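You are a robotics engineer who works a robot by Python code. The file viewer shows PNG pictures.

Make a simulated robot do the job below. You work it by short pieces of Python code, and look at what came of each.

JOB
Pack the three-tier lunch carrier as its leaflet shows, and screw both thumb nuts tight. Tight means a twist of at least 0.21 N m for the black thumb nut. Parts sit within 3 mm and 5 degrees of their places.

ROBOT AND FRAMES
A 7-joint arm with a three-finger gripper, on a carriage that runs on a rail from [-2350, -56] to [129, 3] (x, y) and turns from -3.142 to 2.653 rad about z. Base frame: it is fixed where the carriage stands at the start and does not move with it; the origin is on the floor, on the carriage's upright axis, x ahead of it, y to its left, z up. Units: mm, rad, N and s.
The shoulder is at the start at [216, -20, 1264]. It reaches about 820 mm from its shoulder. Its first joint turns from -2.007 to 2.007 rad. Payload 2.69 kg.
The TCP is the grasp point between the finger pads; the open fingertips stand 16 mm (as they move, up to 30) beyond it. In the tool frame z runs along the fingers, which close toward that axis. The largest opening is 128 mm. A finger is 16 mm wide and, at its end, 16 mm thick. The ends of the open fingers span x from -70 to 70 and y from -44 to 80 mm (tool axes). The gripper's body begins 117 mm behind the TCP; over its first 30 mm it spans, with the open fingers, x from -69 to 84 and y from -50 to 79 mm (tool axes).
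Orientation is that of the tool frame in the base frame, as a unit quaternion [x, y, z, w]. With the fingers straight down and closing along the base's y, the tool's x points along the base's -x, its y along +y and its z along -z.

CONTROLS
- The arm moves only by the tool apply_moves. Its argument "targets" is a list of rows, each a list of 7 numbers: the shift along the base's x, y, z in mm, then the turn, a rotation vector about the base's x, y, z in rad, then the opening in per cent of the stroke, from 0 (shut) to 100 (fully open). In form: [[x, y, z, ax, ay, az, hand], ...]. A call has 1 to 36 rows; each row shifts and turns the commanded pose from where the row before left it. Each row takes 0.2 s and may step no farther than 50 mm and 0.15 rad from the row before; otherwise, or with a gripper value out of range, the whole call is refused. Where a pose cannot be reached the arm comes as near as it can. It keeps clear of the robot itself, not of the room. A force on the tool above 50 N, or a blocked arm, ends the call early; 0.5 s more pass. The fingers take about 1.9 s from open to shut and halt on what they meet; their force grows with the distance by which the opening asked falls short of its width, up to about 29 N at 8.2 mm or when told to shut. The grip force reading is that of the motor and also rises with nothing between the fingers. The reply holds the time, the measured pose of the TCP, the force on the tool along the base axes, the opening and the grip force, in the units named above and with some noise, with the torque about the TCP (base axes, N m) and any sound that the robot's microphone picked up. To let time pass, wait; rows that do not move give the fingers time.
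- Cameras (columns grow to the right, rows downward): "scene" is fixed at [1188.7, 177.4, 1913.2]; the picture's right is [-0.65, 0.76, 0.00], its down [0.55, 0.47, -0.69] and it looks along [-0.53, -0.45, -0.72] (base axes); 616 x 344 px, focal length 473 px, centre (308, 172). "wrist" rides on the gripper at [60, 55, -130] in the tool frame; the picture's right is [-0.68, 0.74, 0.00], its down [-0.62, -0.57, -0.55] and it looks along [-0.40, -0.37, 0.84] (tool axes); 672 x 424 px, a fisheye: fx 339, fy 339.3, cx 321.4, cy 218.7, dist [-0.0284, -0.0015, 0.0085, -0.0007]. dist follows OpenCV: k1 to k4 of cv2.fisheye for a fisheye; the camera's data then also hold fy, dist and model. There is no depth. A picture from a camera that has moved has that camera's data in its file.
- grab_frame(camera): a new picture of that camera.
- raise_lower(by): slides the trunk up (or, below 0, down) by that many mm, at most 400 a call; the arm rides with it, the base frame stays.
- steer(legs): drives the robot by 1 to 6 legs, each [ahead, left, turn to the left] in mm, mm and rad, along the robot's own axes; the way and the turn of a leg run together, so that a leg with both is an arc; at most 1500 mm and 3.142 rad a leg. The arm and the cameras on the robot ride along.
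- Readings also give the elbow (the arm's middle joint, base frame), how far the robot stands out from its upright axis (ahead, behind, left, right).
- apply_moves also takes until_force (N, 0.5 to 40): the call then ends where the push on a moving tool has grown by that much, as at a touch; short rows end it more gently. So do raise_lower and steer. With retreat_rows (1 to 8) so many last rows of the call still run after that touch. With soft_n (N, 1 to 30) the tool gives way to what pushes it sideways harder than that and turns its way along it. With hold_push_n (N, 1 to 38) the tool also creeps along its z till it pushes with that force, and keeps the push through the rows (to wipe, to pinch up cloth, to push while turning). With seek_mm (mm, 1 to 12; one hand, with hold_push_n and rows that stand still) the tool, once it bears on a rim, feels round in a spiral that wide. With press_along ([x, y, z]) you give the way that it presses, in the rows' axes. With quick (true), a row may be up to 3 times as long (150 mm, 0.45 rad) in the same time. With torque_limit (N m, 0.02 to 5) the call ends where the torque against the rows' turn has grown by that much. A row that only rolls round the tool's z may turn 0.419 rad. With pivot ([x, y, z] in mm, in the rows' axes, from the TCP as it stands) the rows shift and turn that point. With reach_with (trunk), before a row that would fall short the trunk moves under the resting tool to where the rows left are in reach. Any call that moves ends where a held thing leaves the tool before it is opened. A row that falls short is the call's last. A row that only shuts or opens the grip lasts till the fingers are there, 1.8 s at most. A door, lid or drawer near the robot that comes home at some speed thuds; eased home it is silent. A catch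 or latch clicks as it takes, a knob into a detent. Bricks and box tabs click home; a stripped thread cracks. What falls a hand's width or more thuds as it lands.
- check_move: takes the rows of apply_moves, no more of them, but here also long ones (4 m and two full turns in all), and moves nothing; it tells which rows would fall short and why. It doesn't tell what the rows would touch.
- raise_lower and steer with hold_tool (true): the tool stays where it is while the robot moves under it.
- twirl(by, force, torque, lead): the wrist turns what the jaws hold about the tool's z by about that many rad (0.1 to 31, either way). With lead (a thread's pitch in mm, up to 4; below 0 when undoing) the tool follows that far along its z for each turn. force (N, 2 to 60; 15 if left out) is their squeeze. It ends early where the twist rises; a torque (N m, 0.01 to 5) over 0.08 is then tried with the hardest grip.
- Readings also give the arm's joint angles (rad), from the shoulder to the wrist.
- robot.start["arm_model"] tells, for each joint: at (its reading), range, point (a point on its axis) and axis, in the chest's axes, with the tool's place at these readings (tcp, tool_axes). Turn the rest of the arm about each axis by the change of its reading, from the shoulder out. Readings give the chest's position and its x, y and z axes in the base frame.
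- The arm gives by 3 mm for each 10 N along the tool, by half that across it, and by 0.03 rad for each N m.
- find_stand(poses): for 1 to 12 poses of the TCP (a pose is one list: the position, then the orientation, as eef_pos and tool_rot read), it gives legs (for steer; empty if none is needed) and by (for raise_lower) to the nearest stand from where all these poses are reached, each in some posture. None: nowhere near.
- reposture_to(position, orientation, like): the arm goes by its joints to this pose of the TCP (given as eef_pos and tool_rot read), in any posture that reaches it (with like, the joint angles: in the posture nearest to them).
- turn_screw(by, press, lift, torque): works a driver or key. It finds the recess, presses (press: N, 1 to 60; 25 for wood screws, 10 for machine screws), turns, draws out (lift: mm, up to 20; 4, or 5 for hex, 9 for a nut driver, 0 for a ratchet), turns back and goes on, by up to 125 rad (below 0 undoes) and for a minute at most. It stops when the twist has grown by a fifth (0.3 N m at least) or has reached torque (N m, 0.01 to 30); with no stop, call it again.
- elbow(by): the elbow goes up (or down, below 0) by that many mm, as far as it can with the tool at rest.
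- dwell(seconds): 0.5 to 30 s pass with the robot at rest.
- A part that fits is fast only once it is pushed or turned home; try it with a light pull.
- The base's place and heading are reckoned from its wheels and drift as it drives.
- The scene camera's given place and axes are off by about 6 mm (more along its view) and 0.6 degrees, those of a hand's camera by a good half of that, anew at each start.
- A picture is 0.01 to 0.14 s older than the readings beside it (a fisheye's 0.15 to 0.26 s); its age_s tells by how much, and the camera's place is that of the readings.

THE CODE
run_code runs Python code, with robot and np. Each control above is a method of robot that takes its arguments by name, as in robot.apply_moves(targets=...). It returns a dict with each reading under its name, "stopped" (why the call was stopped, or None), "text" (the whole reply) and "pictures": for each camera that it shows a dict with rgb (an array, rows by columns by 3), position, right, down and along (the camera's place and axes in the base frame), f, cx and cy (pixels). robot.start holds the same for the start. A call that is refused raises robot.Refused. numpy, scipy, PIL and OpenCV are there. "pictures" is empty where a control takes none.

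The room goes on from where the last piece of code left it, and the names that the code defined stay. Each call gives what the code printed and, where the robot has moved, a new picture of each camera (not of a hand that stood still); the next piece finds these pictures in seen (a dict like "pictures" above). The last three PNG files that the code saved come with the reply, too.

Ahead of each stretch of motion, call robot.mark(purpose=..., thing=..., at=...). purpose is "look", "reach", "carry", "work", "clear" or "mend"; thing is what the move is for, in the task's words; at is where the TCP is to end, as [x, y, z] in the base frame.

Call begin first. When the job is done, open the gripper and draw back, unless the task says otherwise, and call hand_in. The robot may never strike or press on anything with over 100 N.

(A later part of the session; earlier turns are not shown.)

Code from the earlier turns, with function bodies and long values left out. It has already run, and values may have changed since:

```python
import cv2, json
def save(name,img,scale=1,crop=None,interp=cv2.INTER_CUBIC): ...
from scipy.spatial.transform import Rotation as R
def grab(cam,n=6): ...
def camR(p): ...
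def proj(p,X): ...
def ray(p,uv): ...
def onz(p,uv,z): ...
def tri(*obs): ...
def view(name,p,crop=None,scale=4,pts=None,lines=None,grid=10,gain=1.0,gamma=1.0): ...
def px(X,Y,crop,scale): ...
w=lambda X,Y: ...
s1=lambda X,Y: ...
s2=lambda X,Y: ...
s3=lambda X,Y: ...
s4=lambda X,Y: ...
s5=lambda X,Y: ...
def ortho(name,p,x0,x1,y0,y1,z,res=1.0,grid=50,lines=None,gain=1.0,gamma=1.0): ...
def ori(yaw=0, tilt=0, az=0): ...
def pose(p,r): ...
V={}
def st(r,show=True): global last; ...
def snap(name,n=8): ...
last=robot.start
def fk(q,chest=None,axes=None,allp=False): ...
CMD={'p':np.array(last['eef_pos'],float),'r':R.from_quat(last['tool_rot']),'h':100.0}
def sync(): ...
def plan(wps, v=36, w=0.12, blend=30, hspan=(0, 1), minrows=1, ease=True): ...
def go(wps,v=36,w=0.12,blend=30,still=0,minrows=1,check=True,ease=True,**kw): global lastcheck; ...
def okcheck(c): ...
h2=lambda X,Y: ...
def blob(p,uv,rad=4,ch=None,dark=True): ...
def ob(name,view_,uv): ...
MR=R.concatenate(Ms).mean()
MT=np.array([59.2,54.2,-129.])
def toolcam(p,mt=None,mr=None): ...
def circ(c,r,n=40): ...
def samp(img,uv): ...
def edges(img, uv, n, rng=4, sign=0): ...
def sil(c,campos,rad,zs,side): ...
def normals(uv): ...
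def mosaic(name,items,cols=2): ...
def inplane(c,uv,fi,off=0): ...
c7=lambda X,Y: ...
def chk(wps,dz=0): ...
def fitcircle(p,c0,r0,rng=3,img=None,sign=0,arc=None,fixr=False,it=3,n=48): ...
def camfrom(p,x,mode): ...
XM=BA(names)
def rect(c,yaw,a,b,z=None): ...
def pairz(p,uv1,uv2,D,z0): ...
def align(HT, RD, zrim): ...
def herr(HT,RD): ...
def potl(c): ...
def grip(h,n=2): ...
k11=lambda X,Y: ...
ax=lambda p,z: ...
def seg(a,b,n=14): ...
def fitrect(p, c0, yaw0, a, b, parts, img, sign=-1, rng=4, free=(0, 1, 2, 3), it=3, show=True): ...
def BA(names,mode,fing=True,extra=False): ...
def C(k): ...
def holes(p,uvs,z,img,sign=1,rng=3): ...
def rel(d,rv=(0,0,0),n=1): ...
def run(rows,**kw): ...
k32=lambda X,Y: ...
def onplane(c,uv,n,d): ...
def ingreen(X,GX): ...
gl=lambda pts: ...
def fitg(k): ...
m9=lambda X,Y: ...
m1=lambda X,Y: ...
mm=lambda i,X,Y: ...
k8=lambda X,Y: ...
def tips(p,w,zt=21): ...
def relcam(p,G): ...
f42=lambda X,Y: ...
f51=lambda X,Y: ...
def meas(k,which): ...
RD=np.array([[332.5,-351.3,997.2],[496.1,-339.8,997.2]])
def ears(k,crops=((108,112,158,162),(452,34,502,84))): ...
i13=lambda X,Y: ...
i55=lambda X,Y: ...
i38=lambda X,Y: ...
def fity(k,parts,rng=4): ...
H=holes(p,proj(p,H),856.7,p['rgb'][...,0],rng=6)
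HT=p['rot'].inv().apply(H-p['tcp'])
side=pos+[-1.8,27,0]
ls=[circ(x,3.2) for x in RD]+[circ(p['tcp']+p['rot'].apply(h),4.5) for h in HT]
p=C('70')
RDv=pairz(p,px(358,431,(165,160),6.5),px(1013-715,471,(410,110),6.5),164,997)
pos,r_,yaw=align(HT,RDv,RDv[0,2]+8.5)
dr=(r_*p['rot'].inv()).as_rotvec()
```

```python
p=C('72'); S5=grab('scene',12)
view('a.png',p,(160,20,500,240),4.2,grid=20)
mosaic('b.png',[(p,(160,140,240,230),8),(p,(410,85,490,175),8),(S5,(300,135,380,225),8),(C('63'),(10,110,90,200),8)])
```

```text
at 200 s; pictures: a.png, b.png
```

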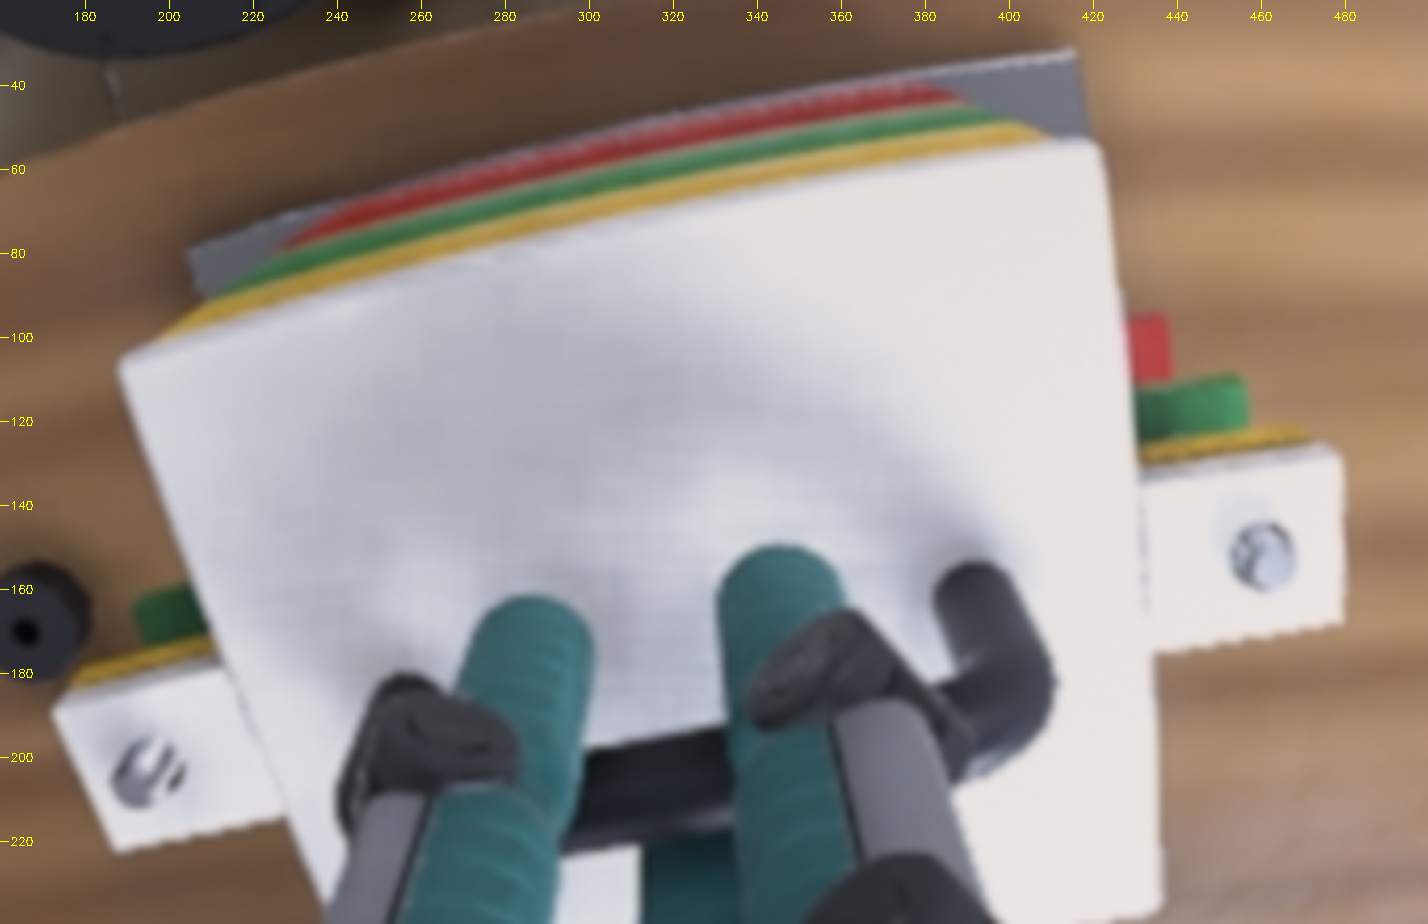

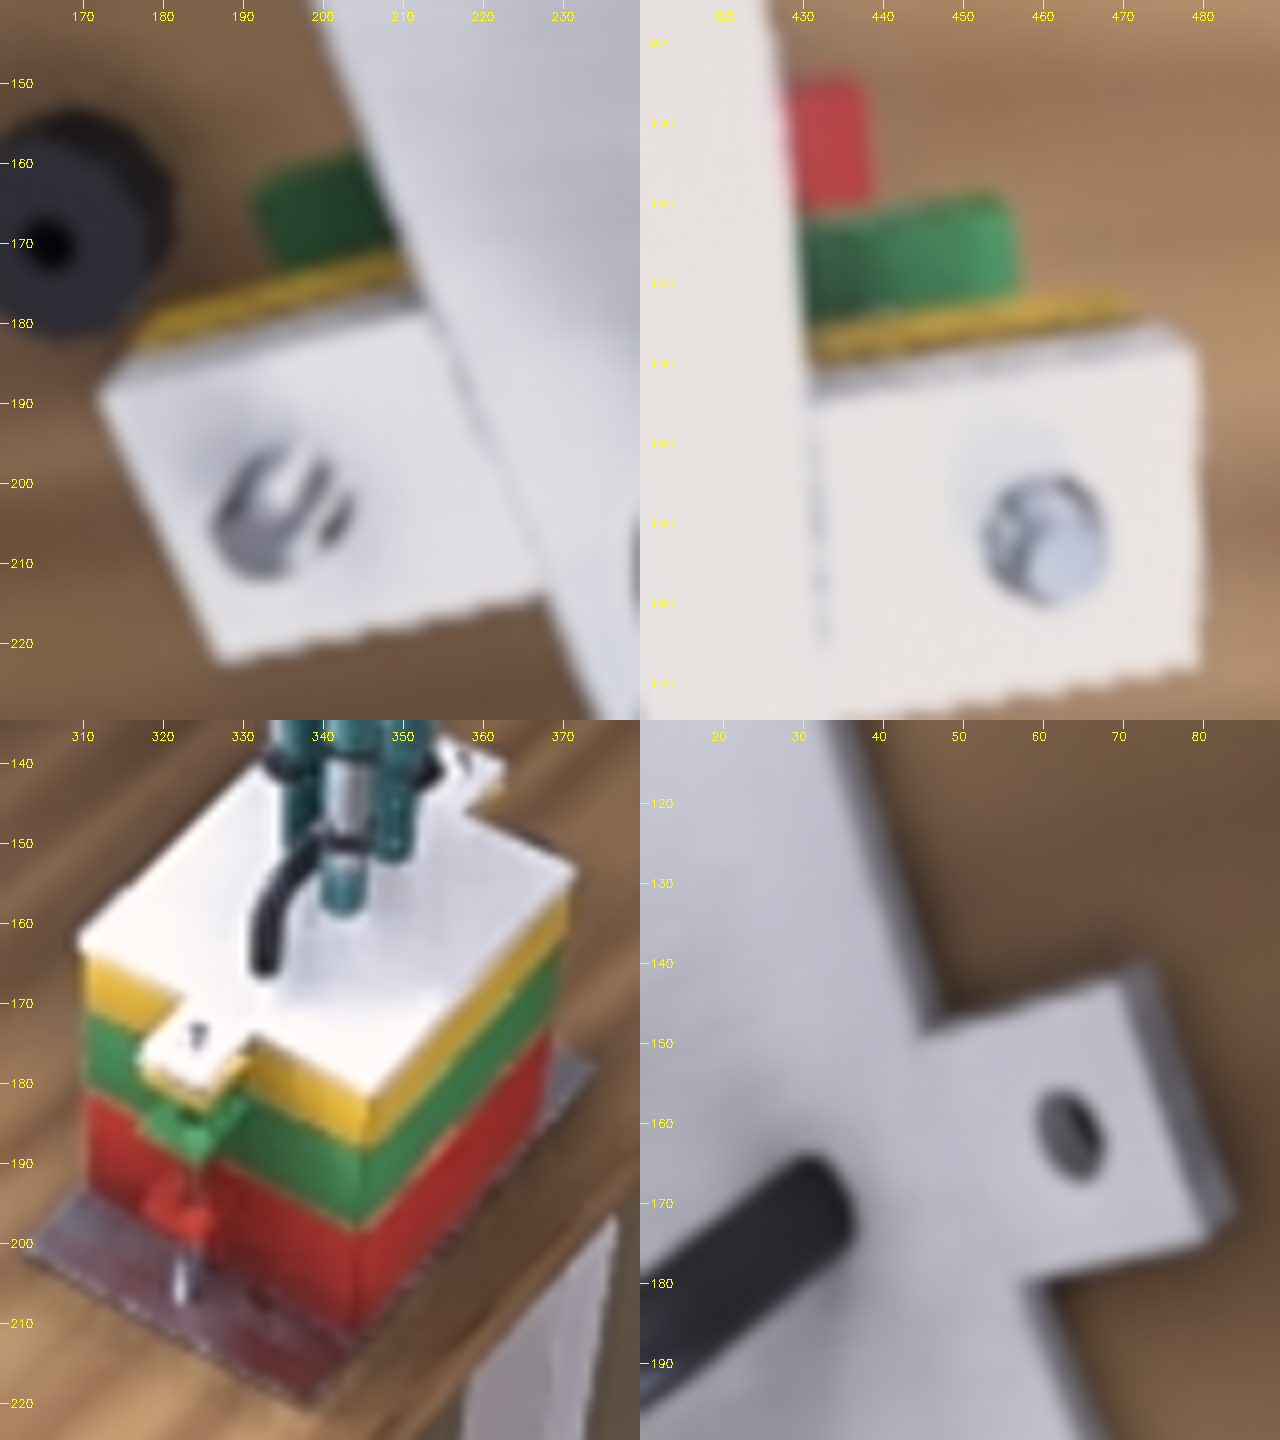

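```python
robot.mark(purpose='clear',thing='lid',at=[414,-340,1075])
grip(28,2)
p=snap('73',12); p=C('73')
LX=fitrect(p,[414.5,-345.4,989],3.9,131.5,121.6,[(0,20,55),(0,-55,-20),(2,20,55),(2,-40,-20)],p['rgb'][...,2],free=(0,2,3),rng=4)
p9=C('69'); fitrect(p9,[170.7,-490.6,857],3.8,131.5,121.6,[(0,20,55),(0,-55,-20),(2,20,55),(2,-40,-20)],p9['rgb'][...,2],free=(0,2,3),rng=4)
mosaic('a.png',[(p,(165,170,225,230),10),(p,(425,115,485,175),10),(C('72'),(165,170,225,230),10),(C('72'),(425,115,485,175),10)])
```

```text
stopped: None | pos [414.3, -340.2, 1035.7] rot [0.472, 0.882, 0.0, -0.001] F [0.2, -0.3, -0.5] M [-0.01, 0.02, 0.01] w 35.0 ff 0.1 q [-0.361, 0.609, 0.009, 2.171, -0.307, 1.129, -0.435] {}
[ 415.189 -345.4    986.821    3.819  131.5    121.6  ] res 0.13 0.87
[ 170.453 -490.6    853.866    3.732  131.5    121.6  ] res 0.08 0.95
at 201 s; pictures: scene, wrist, a.png
```

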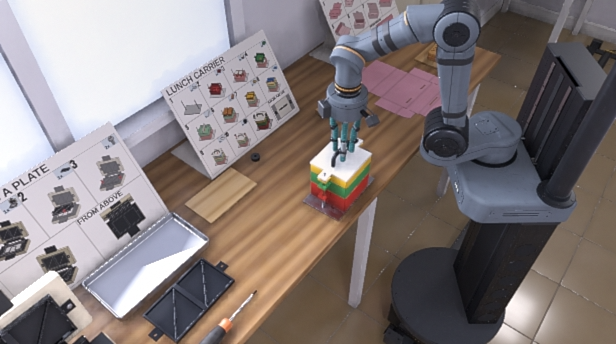

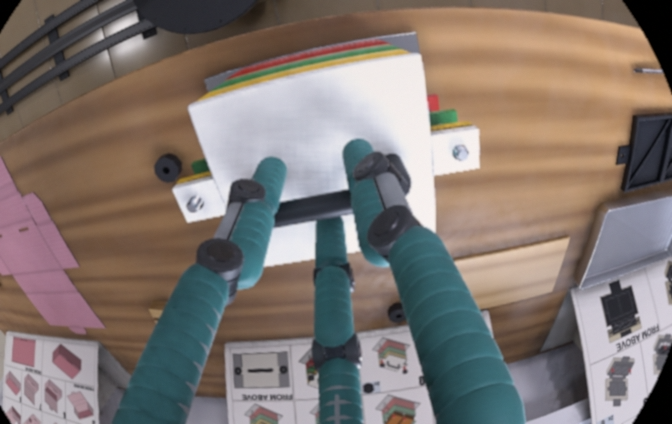

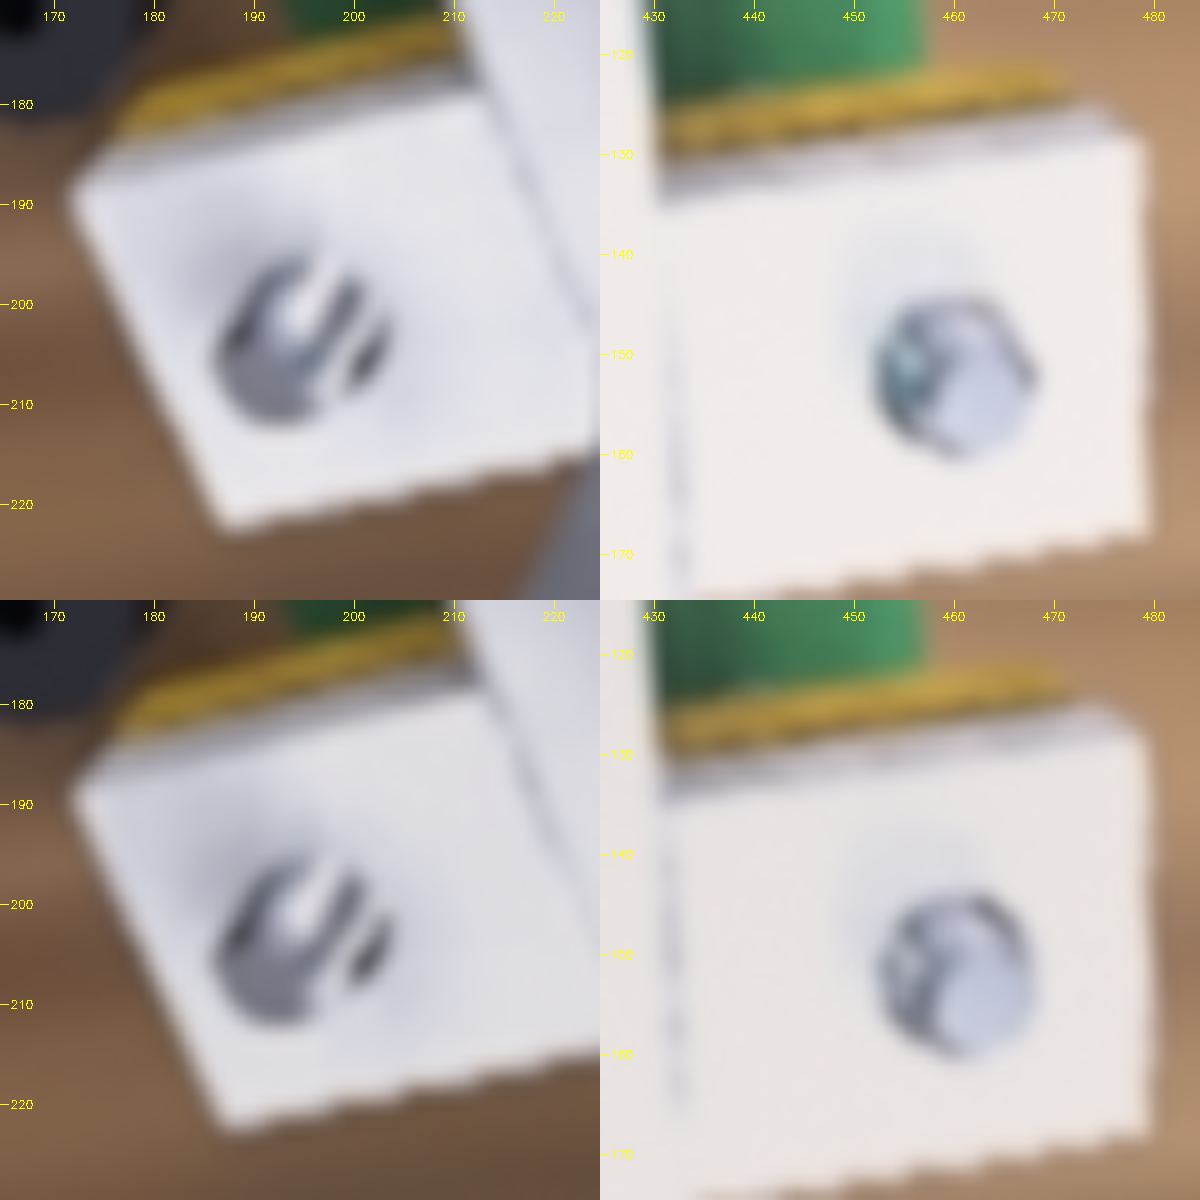

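```python
def plane_ncc(k1,k2,box,zs,res=1.0):
    out=[]
    for z in zs:
        X,Y=np.meshgrid(np.arange(box[0],box[1],res),np.arange(box[2],box[3],res)); P=np.c_[X.ravel(),Y.ravel(),np.full(X.size,z)]; im=[]
        for k in (k1,k2):
            p=C(k); a=np.log(samp(p['rgb'].mean(2),proj(p,P).reshape(X.shape+(2,))).clip(1)); a=cv2.GaussianBlur(a,(0,0),1.2)-cv2.GaussianBlur(a,(0,0),6); im.append((a-a.mean())/a.std())
        out.append((im[0]*im[1]).mean())
    i=np.argmax(out); return zs[i],round(float(out[i]),2)
zs=np.arange(838,862,.5)
print(plane_ncc('68','31',(275,330,-620,-550),zs),plane_ncc('4','31',(20,70,-600,-540),zs),plane_ncc('68','13',(280,370,-560,-530),zs),plane_ncc('56','45',(620,700,-520,-420),zs),plane_ncc('62','46',(560,700,-520,-420),zs),plane_ncc('63','62',(500,560,-520,-420),zs))
print('pink corner',tri((C('68'),h2(252,397)),(C('31'),h2(176,205)),(C('3'),h2(502,335)) ) if False else '')
print('lid ear corner top',tri((C('63'),px(1118-640,979-720,(10,110),8)),(C('5'),px(1366-700,794-700,(400,200),4.8)),(C('55'),px(269,69,(410,220),5)),(C('68'),h2(923,233))))
print('lid ear corner bot',tri((C('63'),px(1150-640,960-720,(10,110),8)),(C('5'),px(1349-700,776-700,(400,200),4.8)),(C('55'),px(266,55,(410,220),5))))
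mosaic('a.png',[(C('10'),(120,150,230,230),6.5,dict(gamma=.6)),(C('5'),(470,160,580,240),6.5,dict(gamma=.6)),(C('64'),(0,110,110,190),6.5,dict(gamma=.6)),(C('47'),(240,344,350,424),6.5,dict(gamma=.6))])
mosaic('b.png',[(C('57'),(0,60,170,360),4,dict(gamma=.7,grid=20)),(C('64'),(0,0,170,120),4,dict(gamma=.7,grid=20))])
```

```text
(np.float64(853.0), 0.73) (np.float64(850.0), 0.62) (np.float64(841.0), 0.82) (np.float64(858.0), 0.02) (np.float64(848.5), 0.26) (np.float64(861.5), -0.03)
pink corner 
lid ear corner top (array([ 265.595, -471.475,  856.029]), [0.75, 0.58, 0.41, 0.45])
lid ear corner bot (array([ 265.064, -472.055,  850.582]), [0.61, 0.8, 0.6])
at 201 s; pictures: a.png, b.png
```

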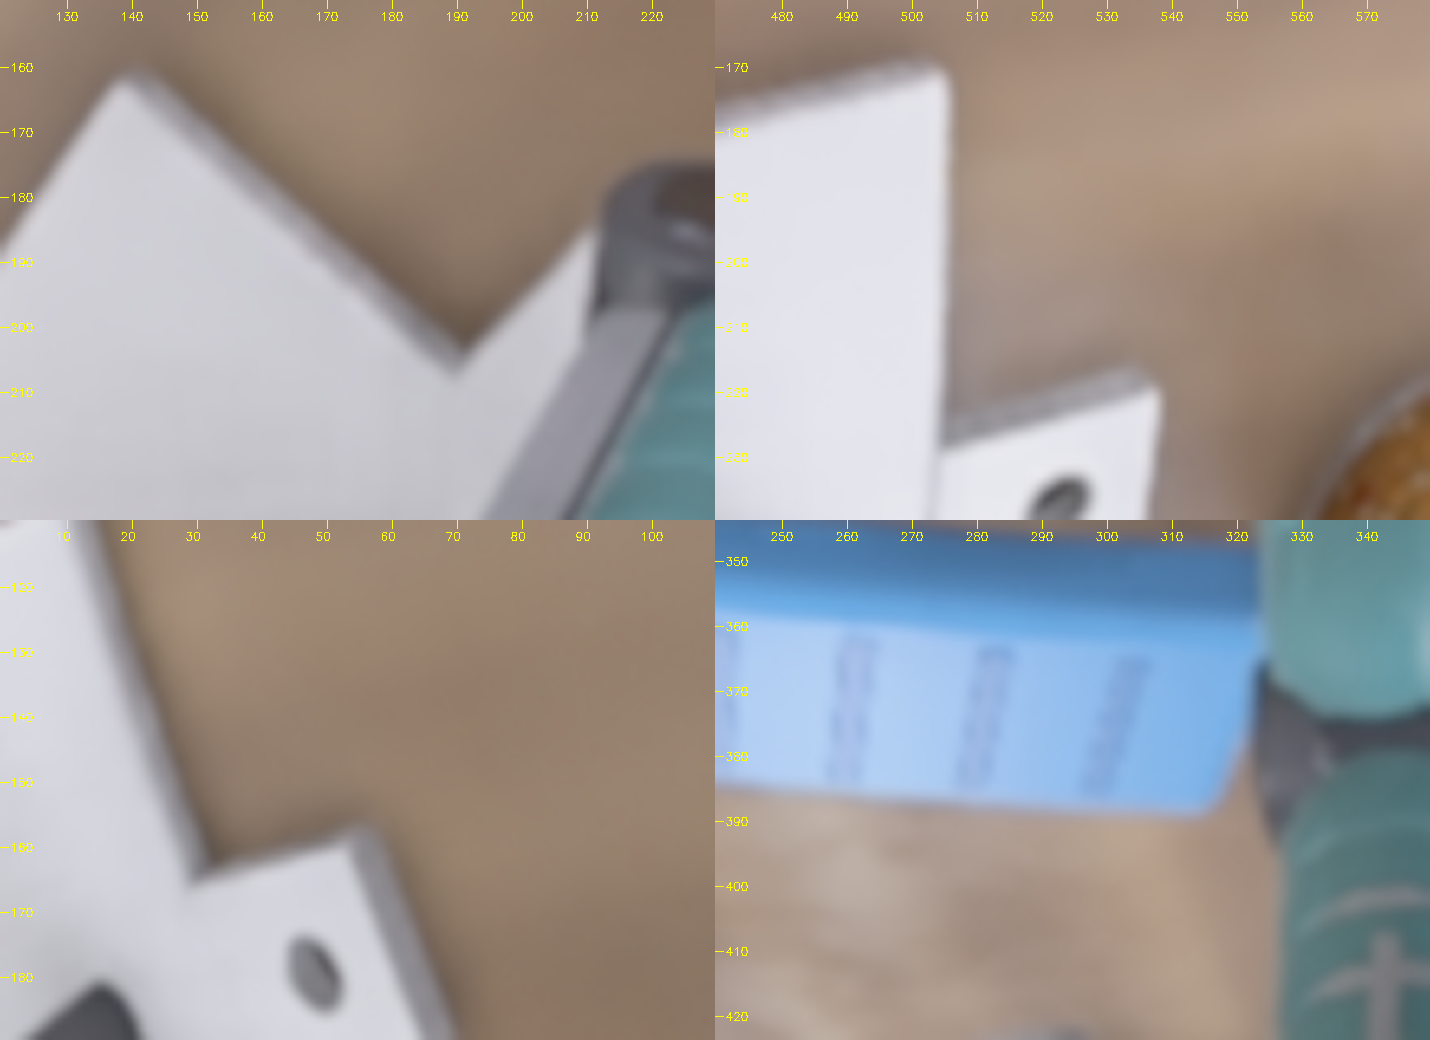

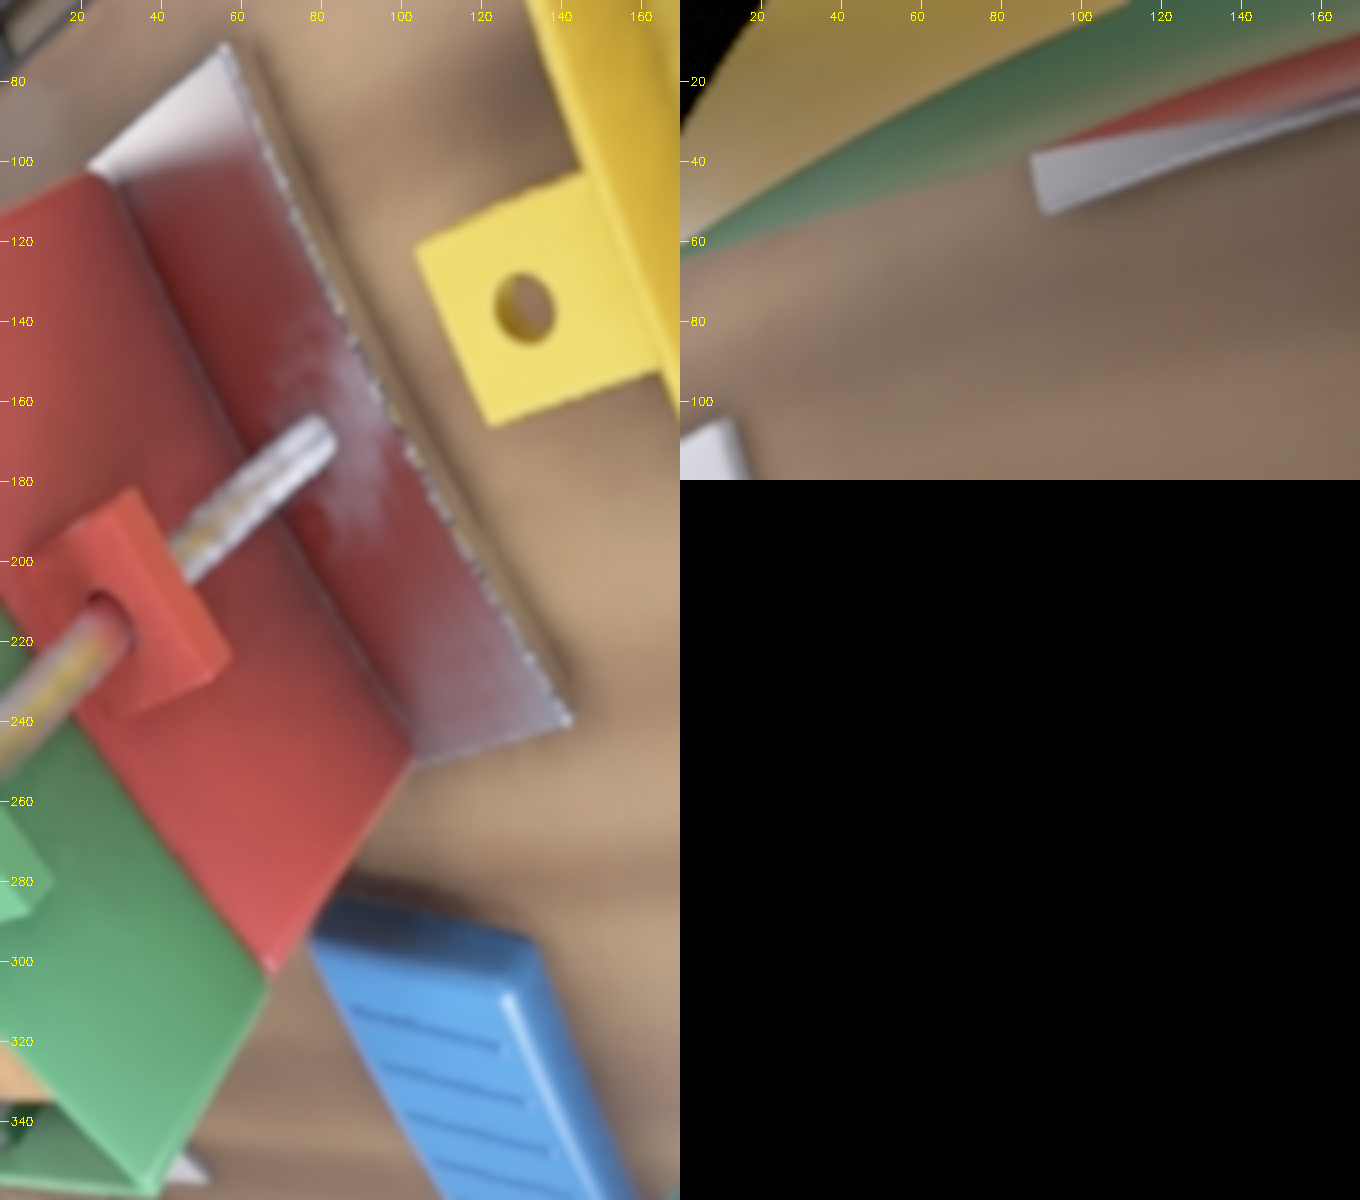

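```python
import inspect
S=grab('scene',8); snap('74')
view('a.png',S,None,2,grid=50); view('b.png',C('74'),None,2,grid=50)
print([ (j['range']) for j in robot.start['arm_model']['joints']] if 'joints' in robot.start['arm_model'] else robot.start['arm_model'])
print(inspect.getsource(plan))
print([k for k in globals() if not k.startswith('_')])
```

```text
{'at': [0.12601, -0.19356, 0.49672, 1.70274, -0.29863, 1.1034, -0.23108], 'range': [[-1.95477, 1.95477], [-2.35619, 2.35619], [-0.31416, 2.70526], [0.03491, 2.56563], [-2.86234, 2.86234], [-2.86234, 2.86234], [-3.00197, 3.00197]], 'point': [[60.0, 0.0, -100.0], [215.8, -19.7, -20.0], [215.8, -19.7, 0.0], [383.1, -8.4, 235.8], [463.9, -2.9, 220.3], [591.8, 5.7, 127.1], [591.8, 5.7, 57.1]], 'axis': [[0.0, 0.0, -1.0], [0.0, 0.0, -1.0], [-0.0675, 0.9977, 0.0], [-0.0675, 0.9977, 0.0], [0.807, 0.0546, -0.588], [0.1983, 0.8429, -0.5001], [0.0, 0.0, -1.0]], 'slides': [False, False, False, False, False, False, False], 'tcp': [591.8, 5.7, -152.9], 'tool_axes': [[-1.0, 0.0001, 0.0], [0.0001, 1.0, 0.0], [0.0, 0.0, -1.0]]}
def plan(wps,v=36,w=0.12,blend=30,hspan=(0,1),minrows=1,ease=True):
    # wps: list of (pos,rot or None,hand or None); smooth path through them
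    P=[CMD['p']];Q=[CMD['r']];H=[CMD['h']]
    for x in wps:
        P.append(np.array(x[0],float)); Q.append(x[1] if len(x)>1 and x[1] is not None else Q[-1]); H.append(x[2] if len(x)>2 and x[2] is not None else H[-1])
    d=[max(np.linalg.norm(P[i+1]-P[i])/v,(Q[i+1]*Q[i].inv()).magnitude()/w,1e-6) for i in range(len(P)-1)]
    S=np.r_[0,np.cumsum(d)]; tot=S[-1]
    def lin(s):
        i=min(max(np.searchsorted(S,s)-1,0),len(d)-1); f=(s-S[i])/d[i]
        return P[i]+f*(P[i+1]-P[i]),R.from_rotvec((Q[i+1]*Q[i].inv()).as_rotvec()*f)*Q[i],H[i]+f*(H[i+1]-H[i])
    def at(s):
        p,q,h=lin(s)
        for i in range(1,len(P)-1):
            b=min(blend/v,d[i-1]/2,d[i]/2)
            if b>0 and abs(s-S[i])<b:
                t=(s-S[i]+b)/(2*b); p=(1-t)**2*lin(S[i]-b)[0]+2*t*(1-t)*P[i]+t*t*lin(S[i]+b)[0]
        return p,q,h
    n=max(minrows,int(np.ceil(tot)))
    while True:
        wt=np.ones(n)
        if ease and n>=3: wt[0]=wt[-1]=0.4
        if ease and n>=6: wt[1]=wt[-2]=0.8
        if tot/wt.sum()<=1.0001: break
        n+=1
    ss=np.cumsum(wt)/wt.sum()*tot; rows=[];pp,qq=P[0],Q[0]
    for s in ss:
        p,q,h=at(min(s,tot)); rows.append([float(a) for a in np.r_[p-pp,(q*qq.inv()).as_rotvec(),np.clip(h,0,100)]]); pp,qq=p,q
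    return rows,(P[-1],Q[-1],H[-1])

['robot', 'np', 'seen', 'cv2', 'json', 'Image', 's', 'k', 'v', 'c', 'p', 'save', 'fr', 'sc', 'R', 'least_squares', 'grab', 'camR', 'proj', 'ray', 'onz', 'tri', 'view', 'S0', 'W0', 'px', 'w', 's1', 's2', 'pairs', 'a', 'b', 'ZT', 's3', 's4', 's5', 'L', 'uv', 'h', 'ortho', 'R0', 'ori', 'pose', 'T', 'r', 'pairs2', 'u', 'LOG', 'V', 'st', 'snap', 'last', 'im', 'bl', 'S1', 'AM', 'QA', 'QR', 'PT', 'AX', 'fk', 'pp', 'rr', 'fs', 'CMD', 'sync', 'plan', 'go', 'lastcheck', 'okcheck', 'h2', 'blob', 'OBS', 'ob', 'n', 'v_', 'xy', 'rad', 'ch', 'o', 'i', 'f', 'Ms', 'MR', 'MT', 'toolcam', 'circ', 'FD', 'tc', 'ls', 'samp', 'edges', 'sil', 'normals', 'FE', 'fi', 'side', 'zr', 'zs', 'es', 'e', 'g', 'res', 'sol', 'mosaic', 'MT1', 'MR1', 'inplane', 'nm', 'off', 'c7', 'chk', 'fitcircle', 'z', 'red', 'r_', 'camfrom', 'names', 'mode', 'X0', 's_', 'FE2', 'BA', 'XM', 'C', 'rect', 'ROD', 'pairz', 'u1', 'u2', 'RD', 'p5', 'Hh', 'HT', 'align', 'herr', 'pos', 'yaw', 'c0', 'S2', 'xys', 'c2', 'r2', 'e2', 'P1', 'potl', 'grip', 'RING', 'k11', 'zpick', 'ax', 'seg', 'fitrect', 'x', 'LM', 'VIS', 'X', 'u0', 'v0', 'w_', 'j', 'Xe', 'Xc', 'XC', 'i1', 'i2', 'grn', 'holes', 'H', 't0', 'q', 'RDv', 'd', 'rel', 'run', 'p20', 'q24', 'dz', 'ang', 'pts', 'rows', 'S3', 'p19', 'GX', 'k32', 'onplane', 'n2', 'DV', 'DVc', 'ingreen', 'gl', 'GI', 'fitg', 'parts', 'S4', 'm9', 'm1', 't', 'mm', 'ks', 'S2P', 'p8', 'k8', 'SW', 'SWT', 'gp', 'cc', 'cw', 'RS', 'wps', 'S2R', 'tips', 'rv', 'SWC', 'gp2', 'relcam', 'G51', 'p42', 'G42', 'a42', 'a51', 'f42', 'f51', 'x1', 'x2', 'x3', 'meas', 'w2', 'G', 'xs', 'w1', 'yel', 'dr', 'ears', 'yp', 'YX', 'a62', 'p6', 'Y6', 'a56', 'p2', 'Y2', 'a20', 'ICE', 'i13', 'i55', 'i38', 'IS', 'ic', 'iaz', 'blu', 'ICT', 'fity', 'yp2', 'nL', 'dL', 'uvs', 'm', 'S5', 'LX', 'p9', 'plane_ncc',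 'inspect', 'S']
at 201 s; pictures: a.png, b.png
```

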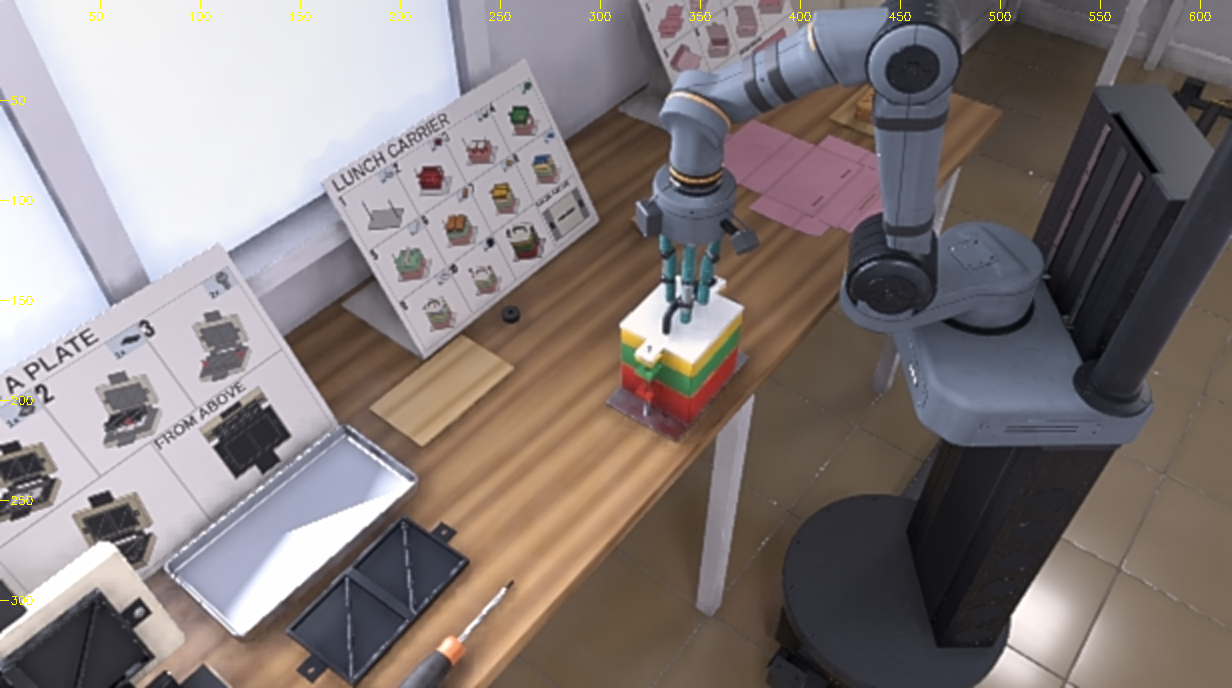

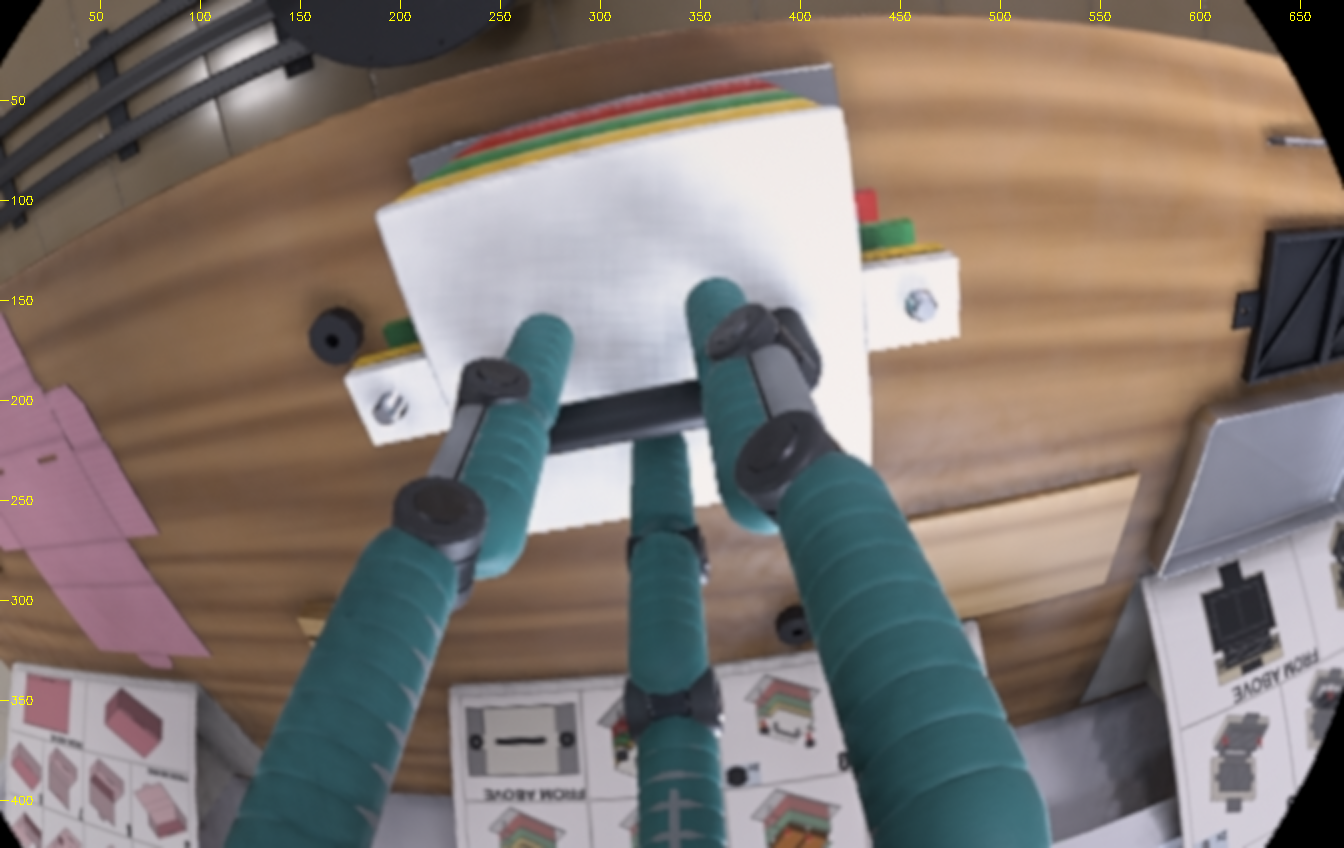

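```python
p=C('74'); tcm=toolcam(V['74'],MT+XM[:3],R.from_rotvec(XM[3:6])*MR)
def fplane(uv,az):
    # intersect ray (tool frame) with the radial plane of the finger at tool azimuth az
    a=np.radians(az); e=np.array([np.cos(a),np.sin(a),0]); n=np.array([-np.sin(a),np.cos(a),0])
    d=ray(tcm,uv); o=np.array(tcm['position']); t=-(o@n)/(d@n); X=o+d*t[:,None]
    return np.round(np.c_[X@e,X[:,2]],1)
ls=[]
for az in (90,-30,210):
    a=np.radians(az); e=np.array([np.cos(a),np.sin(a),0])
    for rr_ in (17.5,25.5,33.5,43.5,53.5):
        ls.append(np.array([e*rr_+[0,0,z] for z in np.linspace(30,-60,20)]))
    for z in (30,20,10,0,-10,-20,-30,-40):
        ls.append(np.array([e*rr_+[0,0,z] for rr_ in np.linspace(17.5,53.5,10)]))
view('a.png',tcm,(180,120,460,330),5,lines=ls,grid=20)
view('b.png',S,(300,90,400,200),9,grid=10)
```

```text
at 201 s; pictures: a.png, b.png
```

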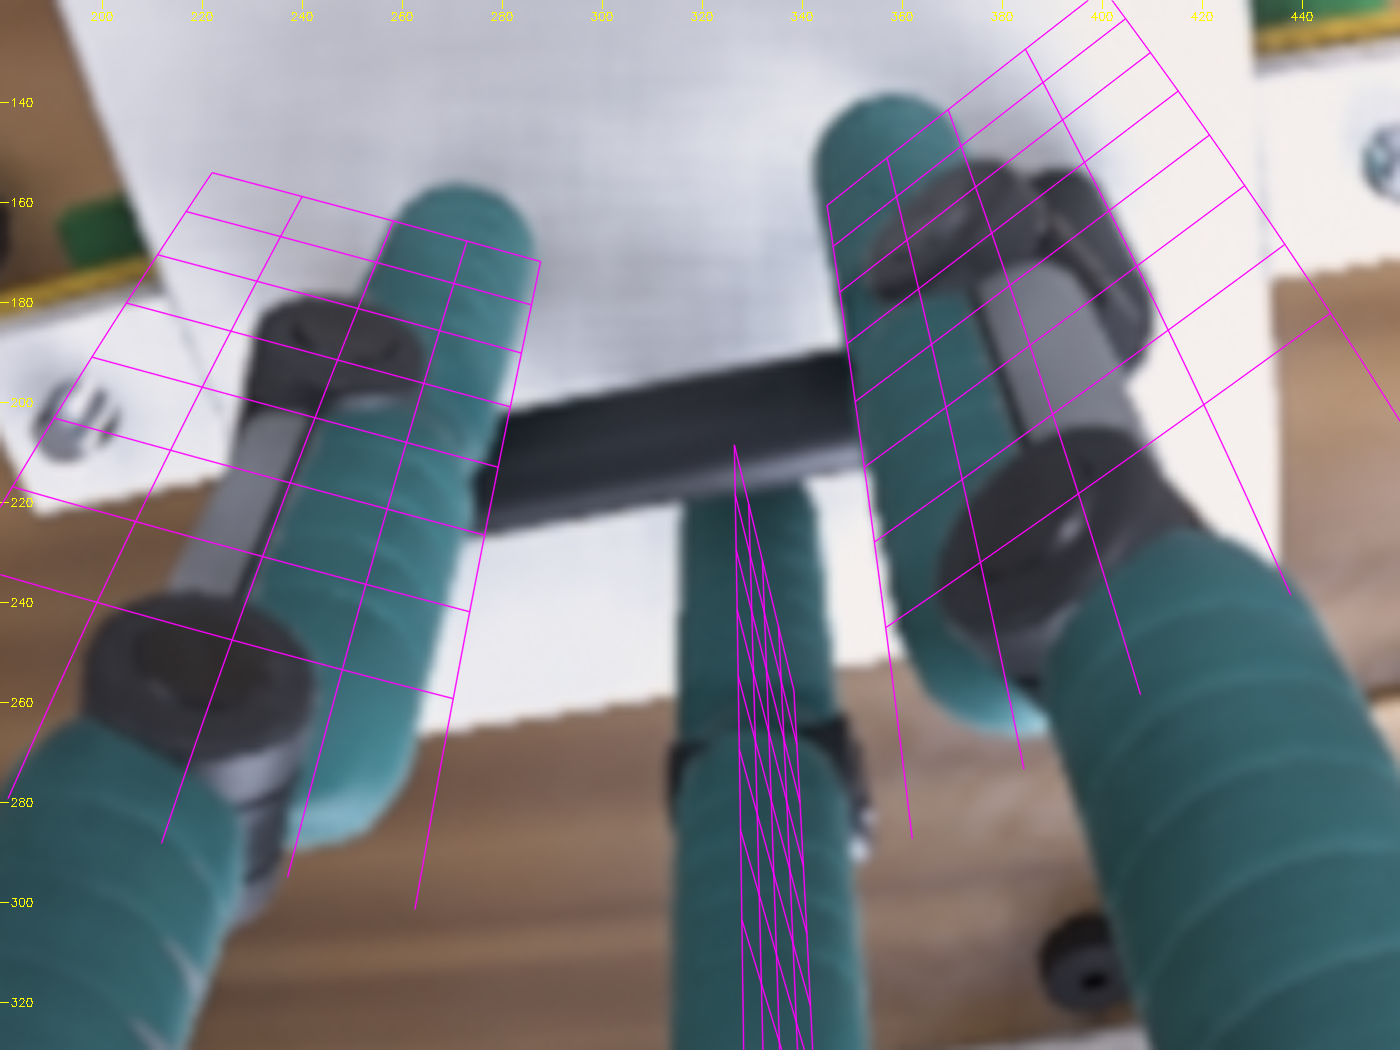

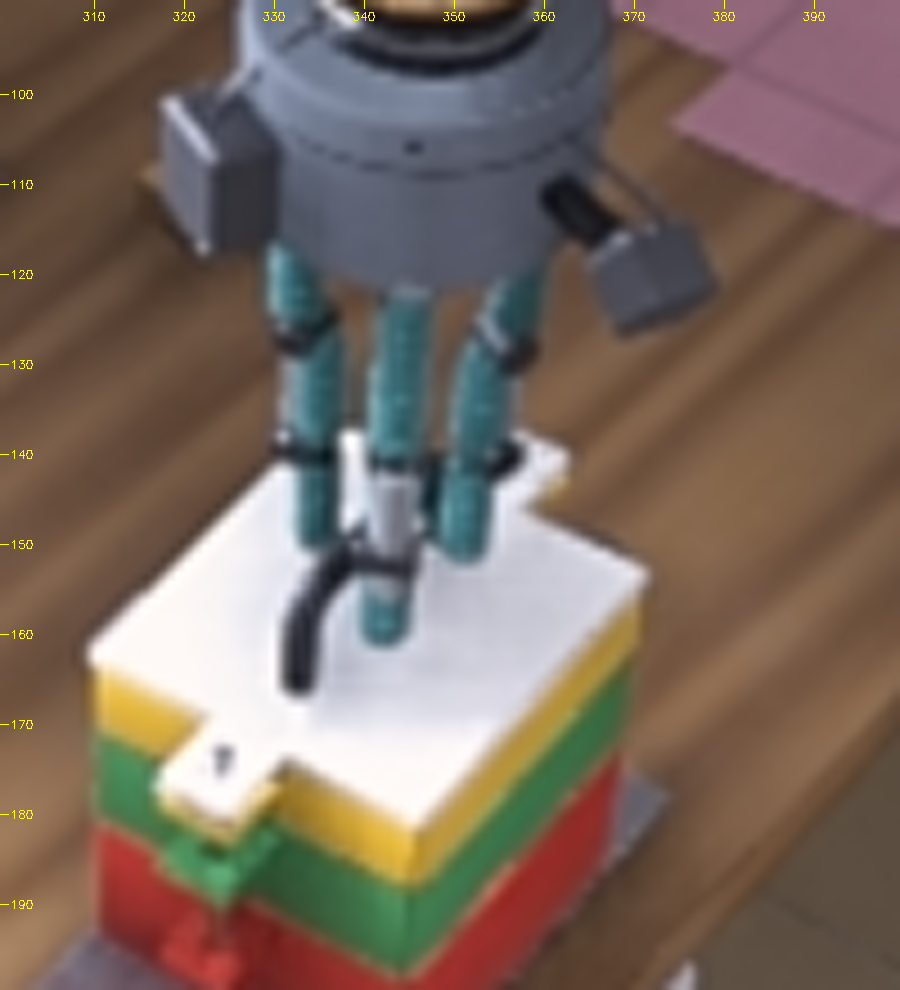

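```python
sync()
robot.mark(purpose='reach',thing='first black thumb nut',at=[245,-370.8,883])
r=go([((412,-340.5,1084),ori(-52),30),((256,-368,1066),ori(-8),38),((245,-370.8,930),ori(10),40)],v=36,w=0.13,blend=30,still=2)
snap('75'); p=C('75'); print(p['tcp'],p['eef'])
N1=np.array([245,-370.8,867.6])
view('a.png',p,None,2,lines=[circ(N1,14.5)],grid=50)
u=proj(p,N1)[0]; view('b.png',p,(u[0]-60,u[1]-55,u[0]+60,u[1]+45),9,lines=[circ(N1,14.5),circ(N1,3.5)],gamma=0.6)
```

```text
stopped: None | pos [243.4, -370.5, 929.5] rot [-0.088, 0.996, 0.002, 0.001] F [-0.4, 0.7, 1.0] M [-0.02, 0.01, 0.01] w 49.0 ff 0.1 q [0.01, 0.812, 0.183, 2.559, -0.119, 0.466, -1.977] {}
[ 242.261 -370.954  928.802] [ 243.4 -370.5  929.5]
at 204 s; pictures: scene, wrist, a.png, b.png
```

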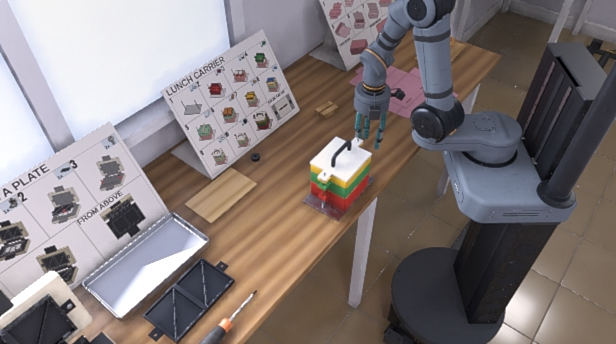

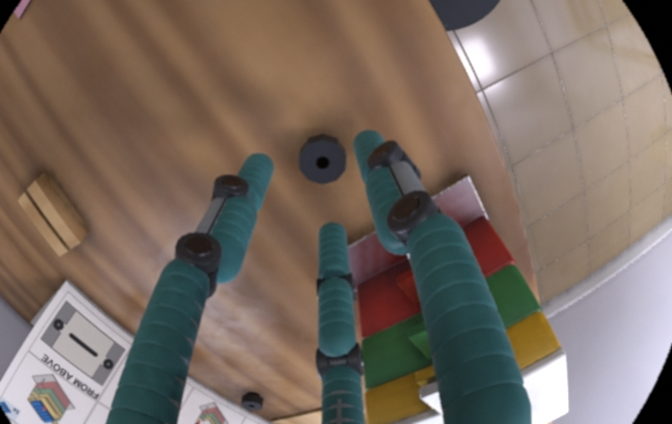

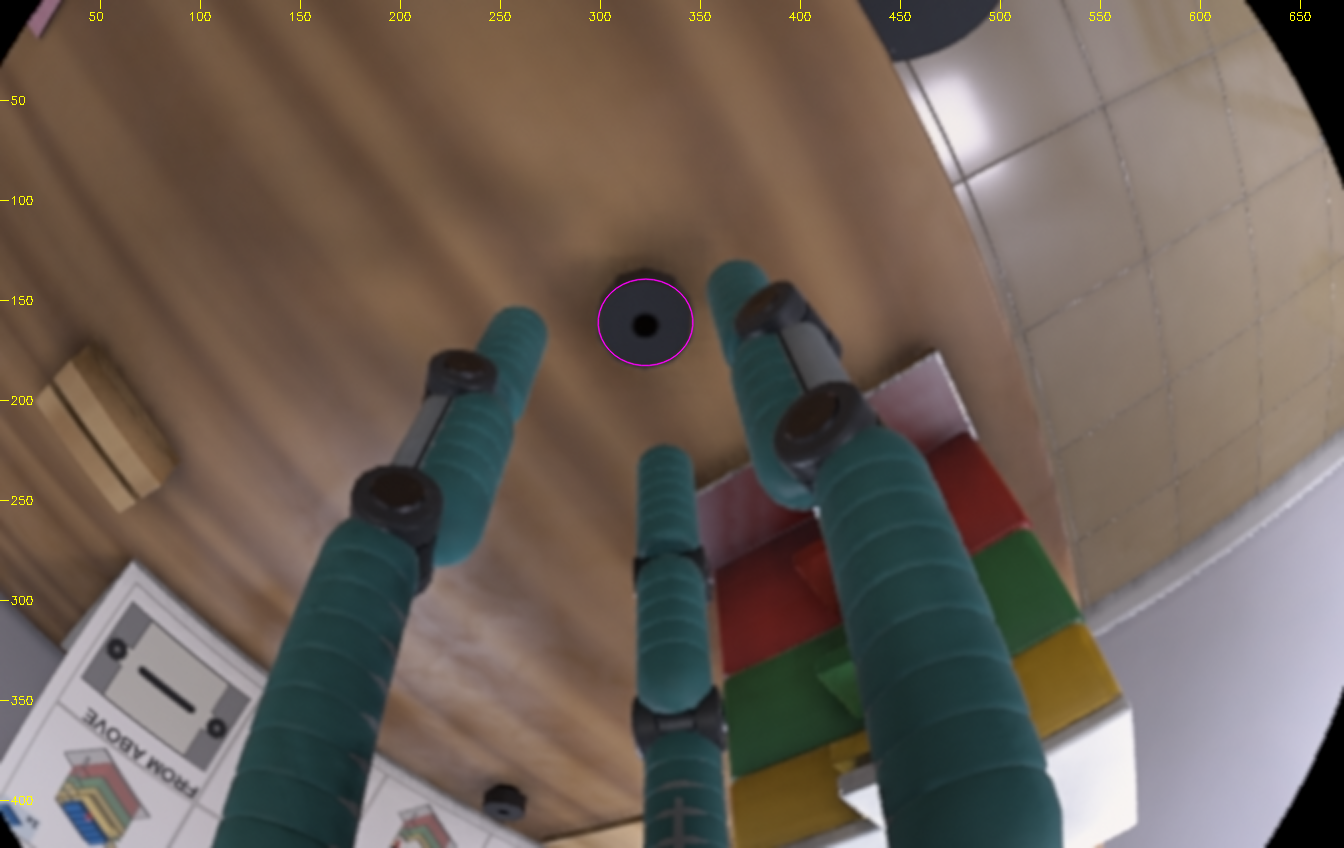

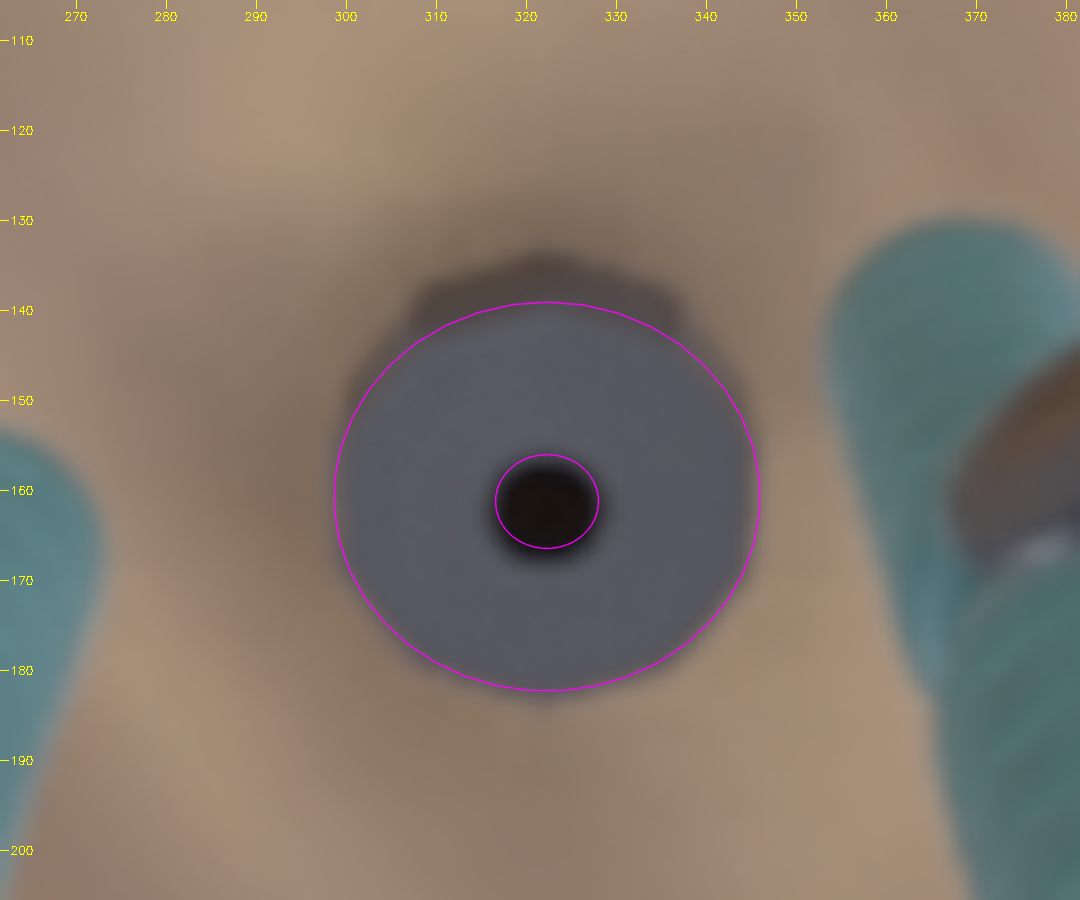

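```python
p=C('75'); S=grab('scene',10)
N2=np.array([478.5,-628,867.3])
c,r_,e=fitcircle(p,N1,3.5,rng=3,sign=0); print('hole',c,r_,e,'rel tcp',c-p['tcp'])
c_,r_,e=fitcircle(C('74'),N1,3.5,rng=2,sign=0); print('hole74',c_,r_,e)
print(tri((p,proj(p,c)[0]),(C('74'),proj(C('74'),c_)[0])))
u=proj(p,N2)[0]; us=proj(S,N2)[0]; u4=proj(C('74'),N1)[0]; u1=proj(p,N1)[0]
mosaic('a.png',[(p,(u[0]-20,u[1]-22,u[0]+20,u[1]+18),14,dict(gamma=0.6)),(S,(us[0]-14,us[1]-12,us[0]+14,us[1]+16),20,dict(gamma=0.6)),(C('74'),(u4[0]-20,u4[1]-22,u4[0]+20,u4[1]+18),14,dict(gamma=0.6)),(p,(u1[0]-35,u1[1]-37,u1[0]+35,u1[1]+33),8,dict(gamma=1,gain=2.5))])
for z in (849.5,853,856): print(z,np.linalg.norm(onz(p,[(322,133.6)],z)[0][:2]-c[:2]))
print(np.linalg.norm(onz(p,[(322.3,183.6)],867.6)[0][:2]-c[:2]))
print(chk([((245.5,-371,882),ori(10))]))
```

```text
hole [ 245.611 -371.258  867.6  ] 3.886391968138659 0.045962747886269195 rel tcp [  3.35   -0.304 -61.202]
hole74 [ 245.738 -370.746  867.6  ] 3.6066330101436077 0.07192860256919342
(array([ 245.622, -371.06 ,  867.422]), [0.24, 0.24])
849.5 12.552537628973763
853 13.74708435313136
856 14.770981632812925
14.672356738310029
every row is in reach
at 204 s; pictures: scene, wrist, a.png
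```

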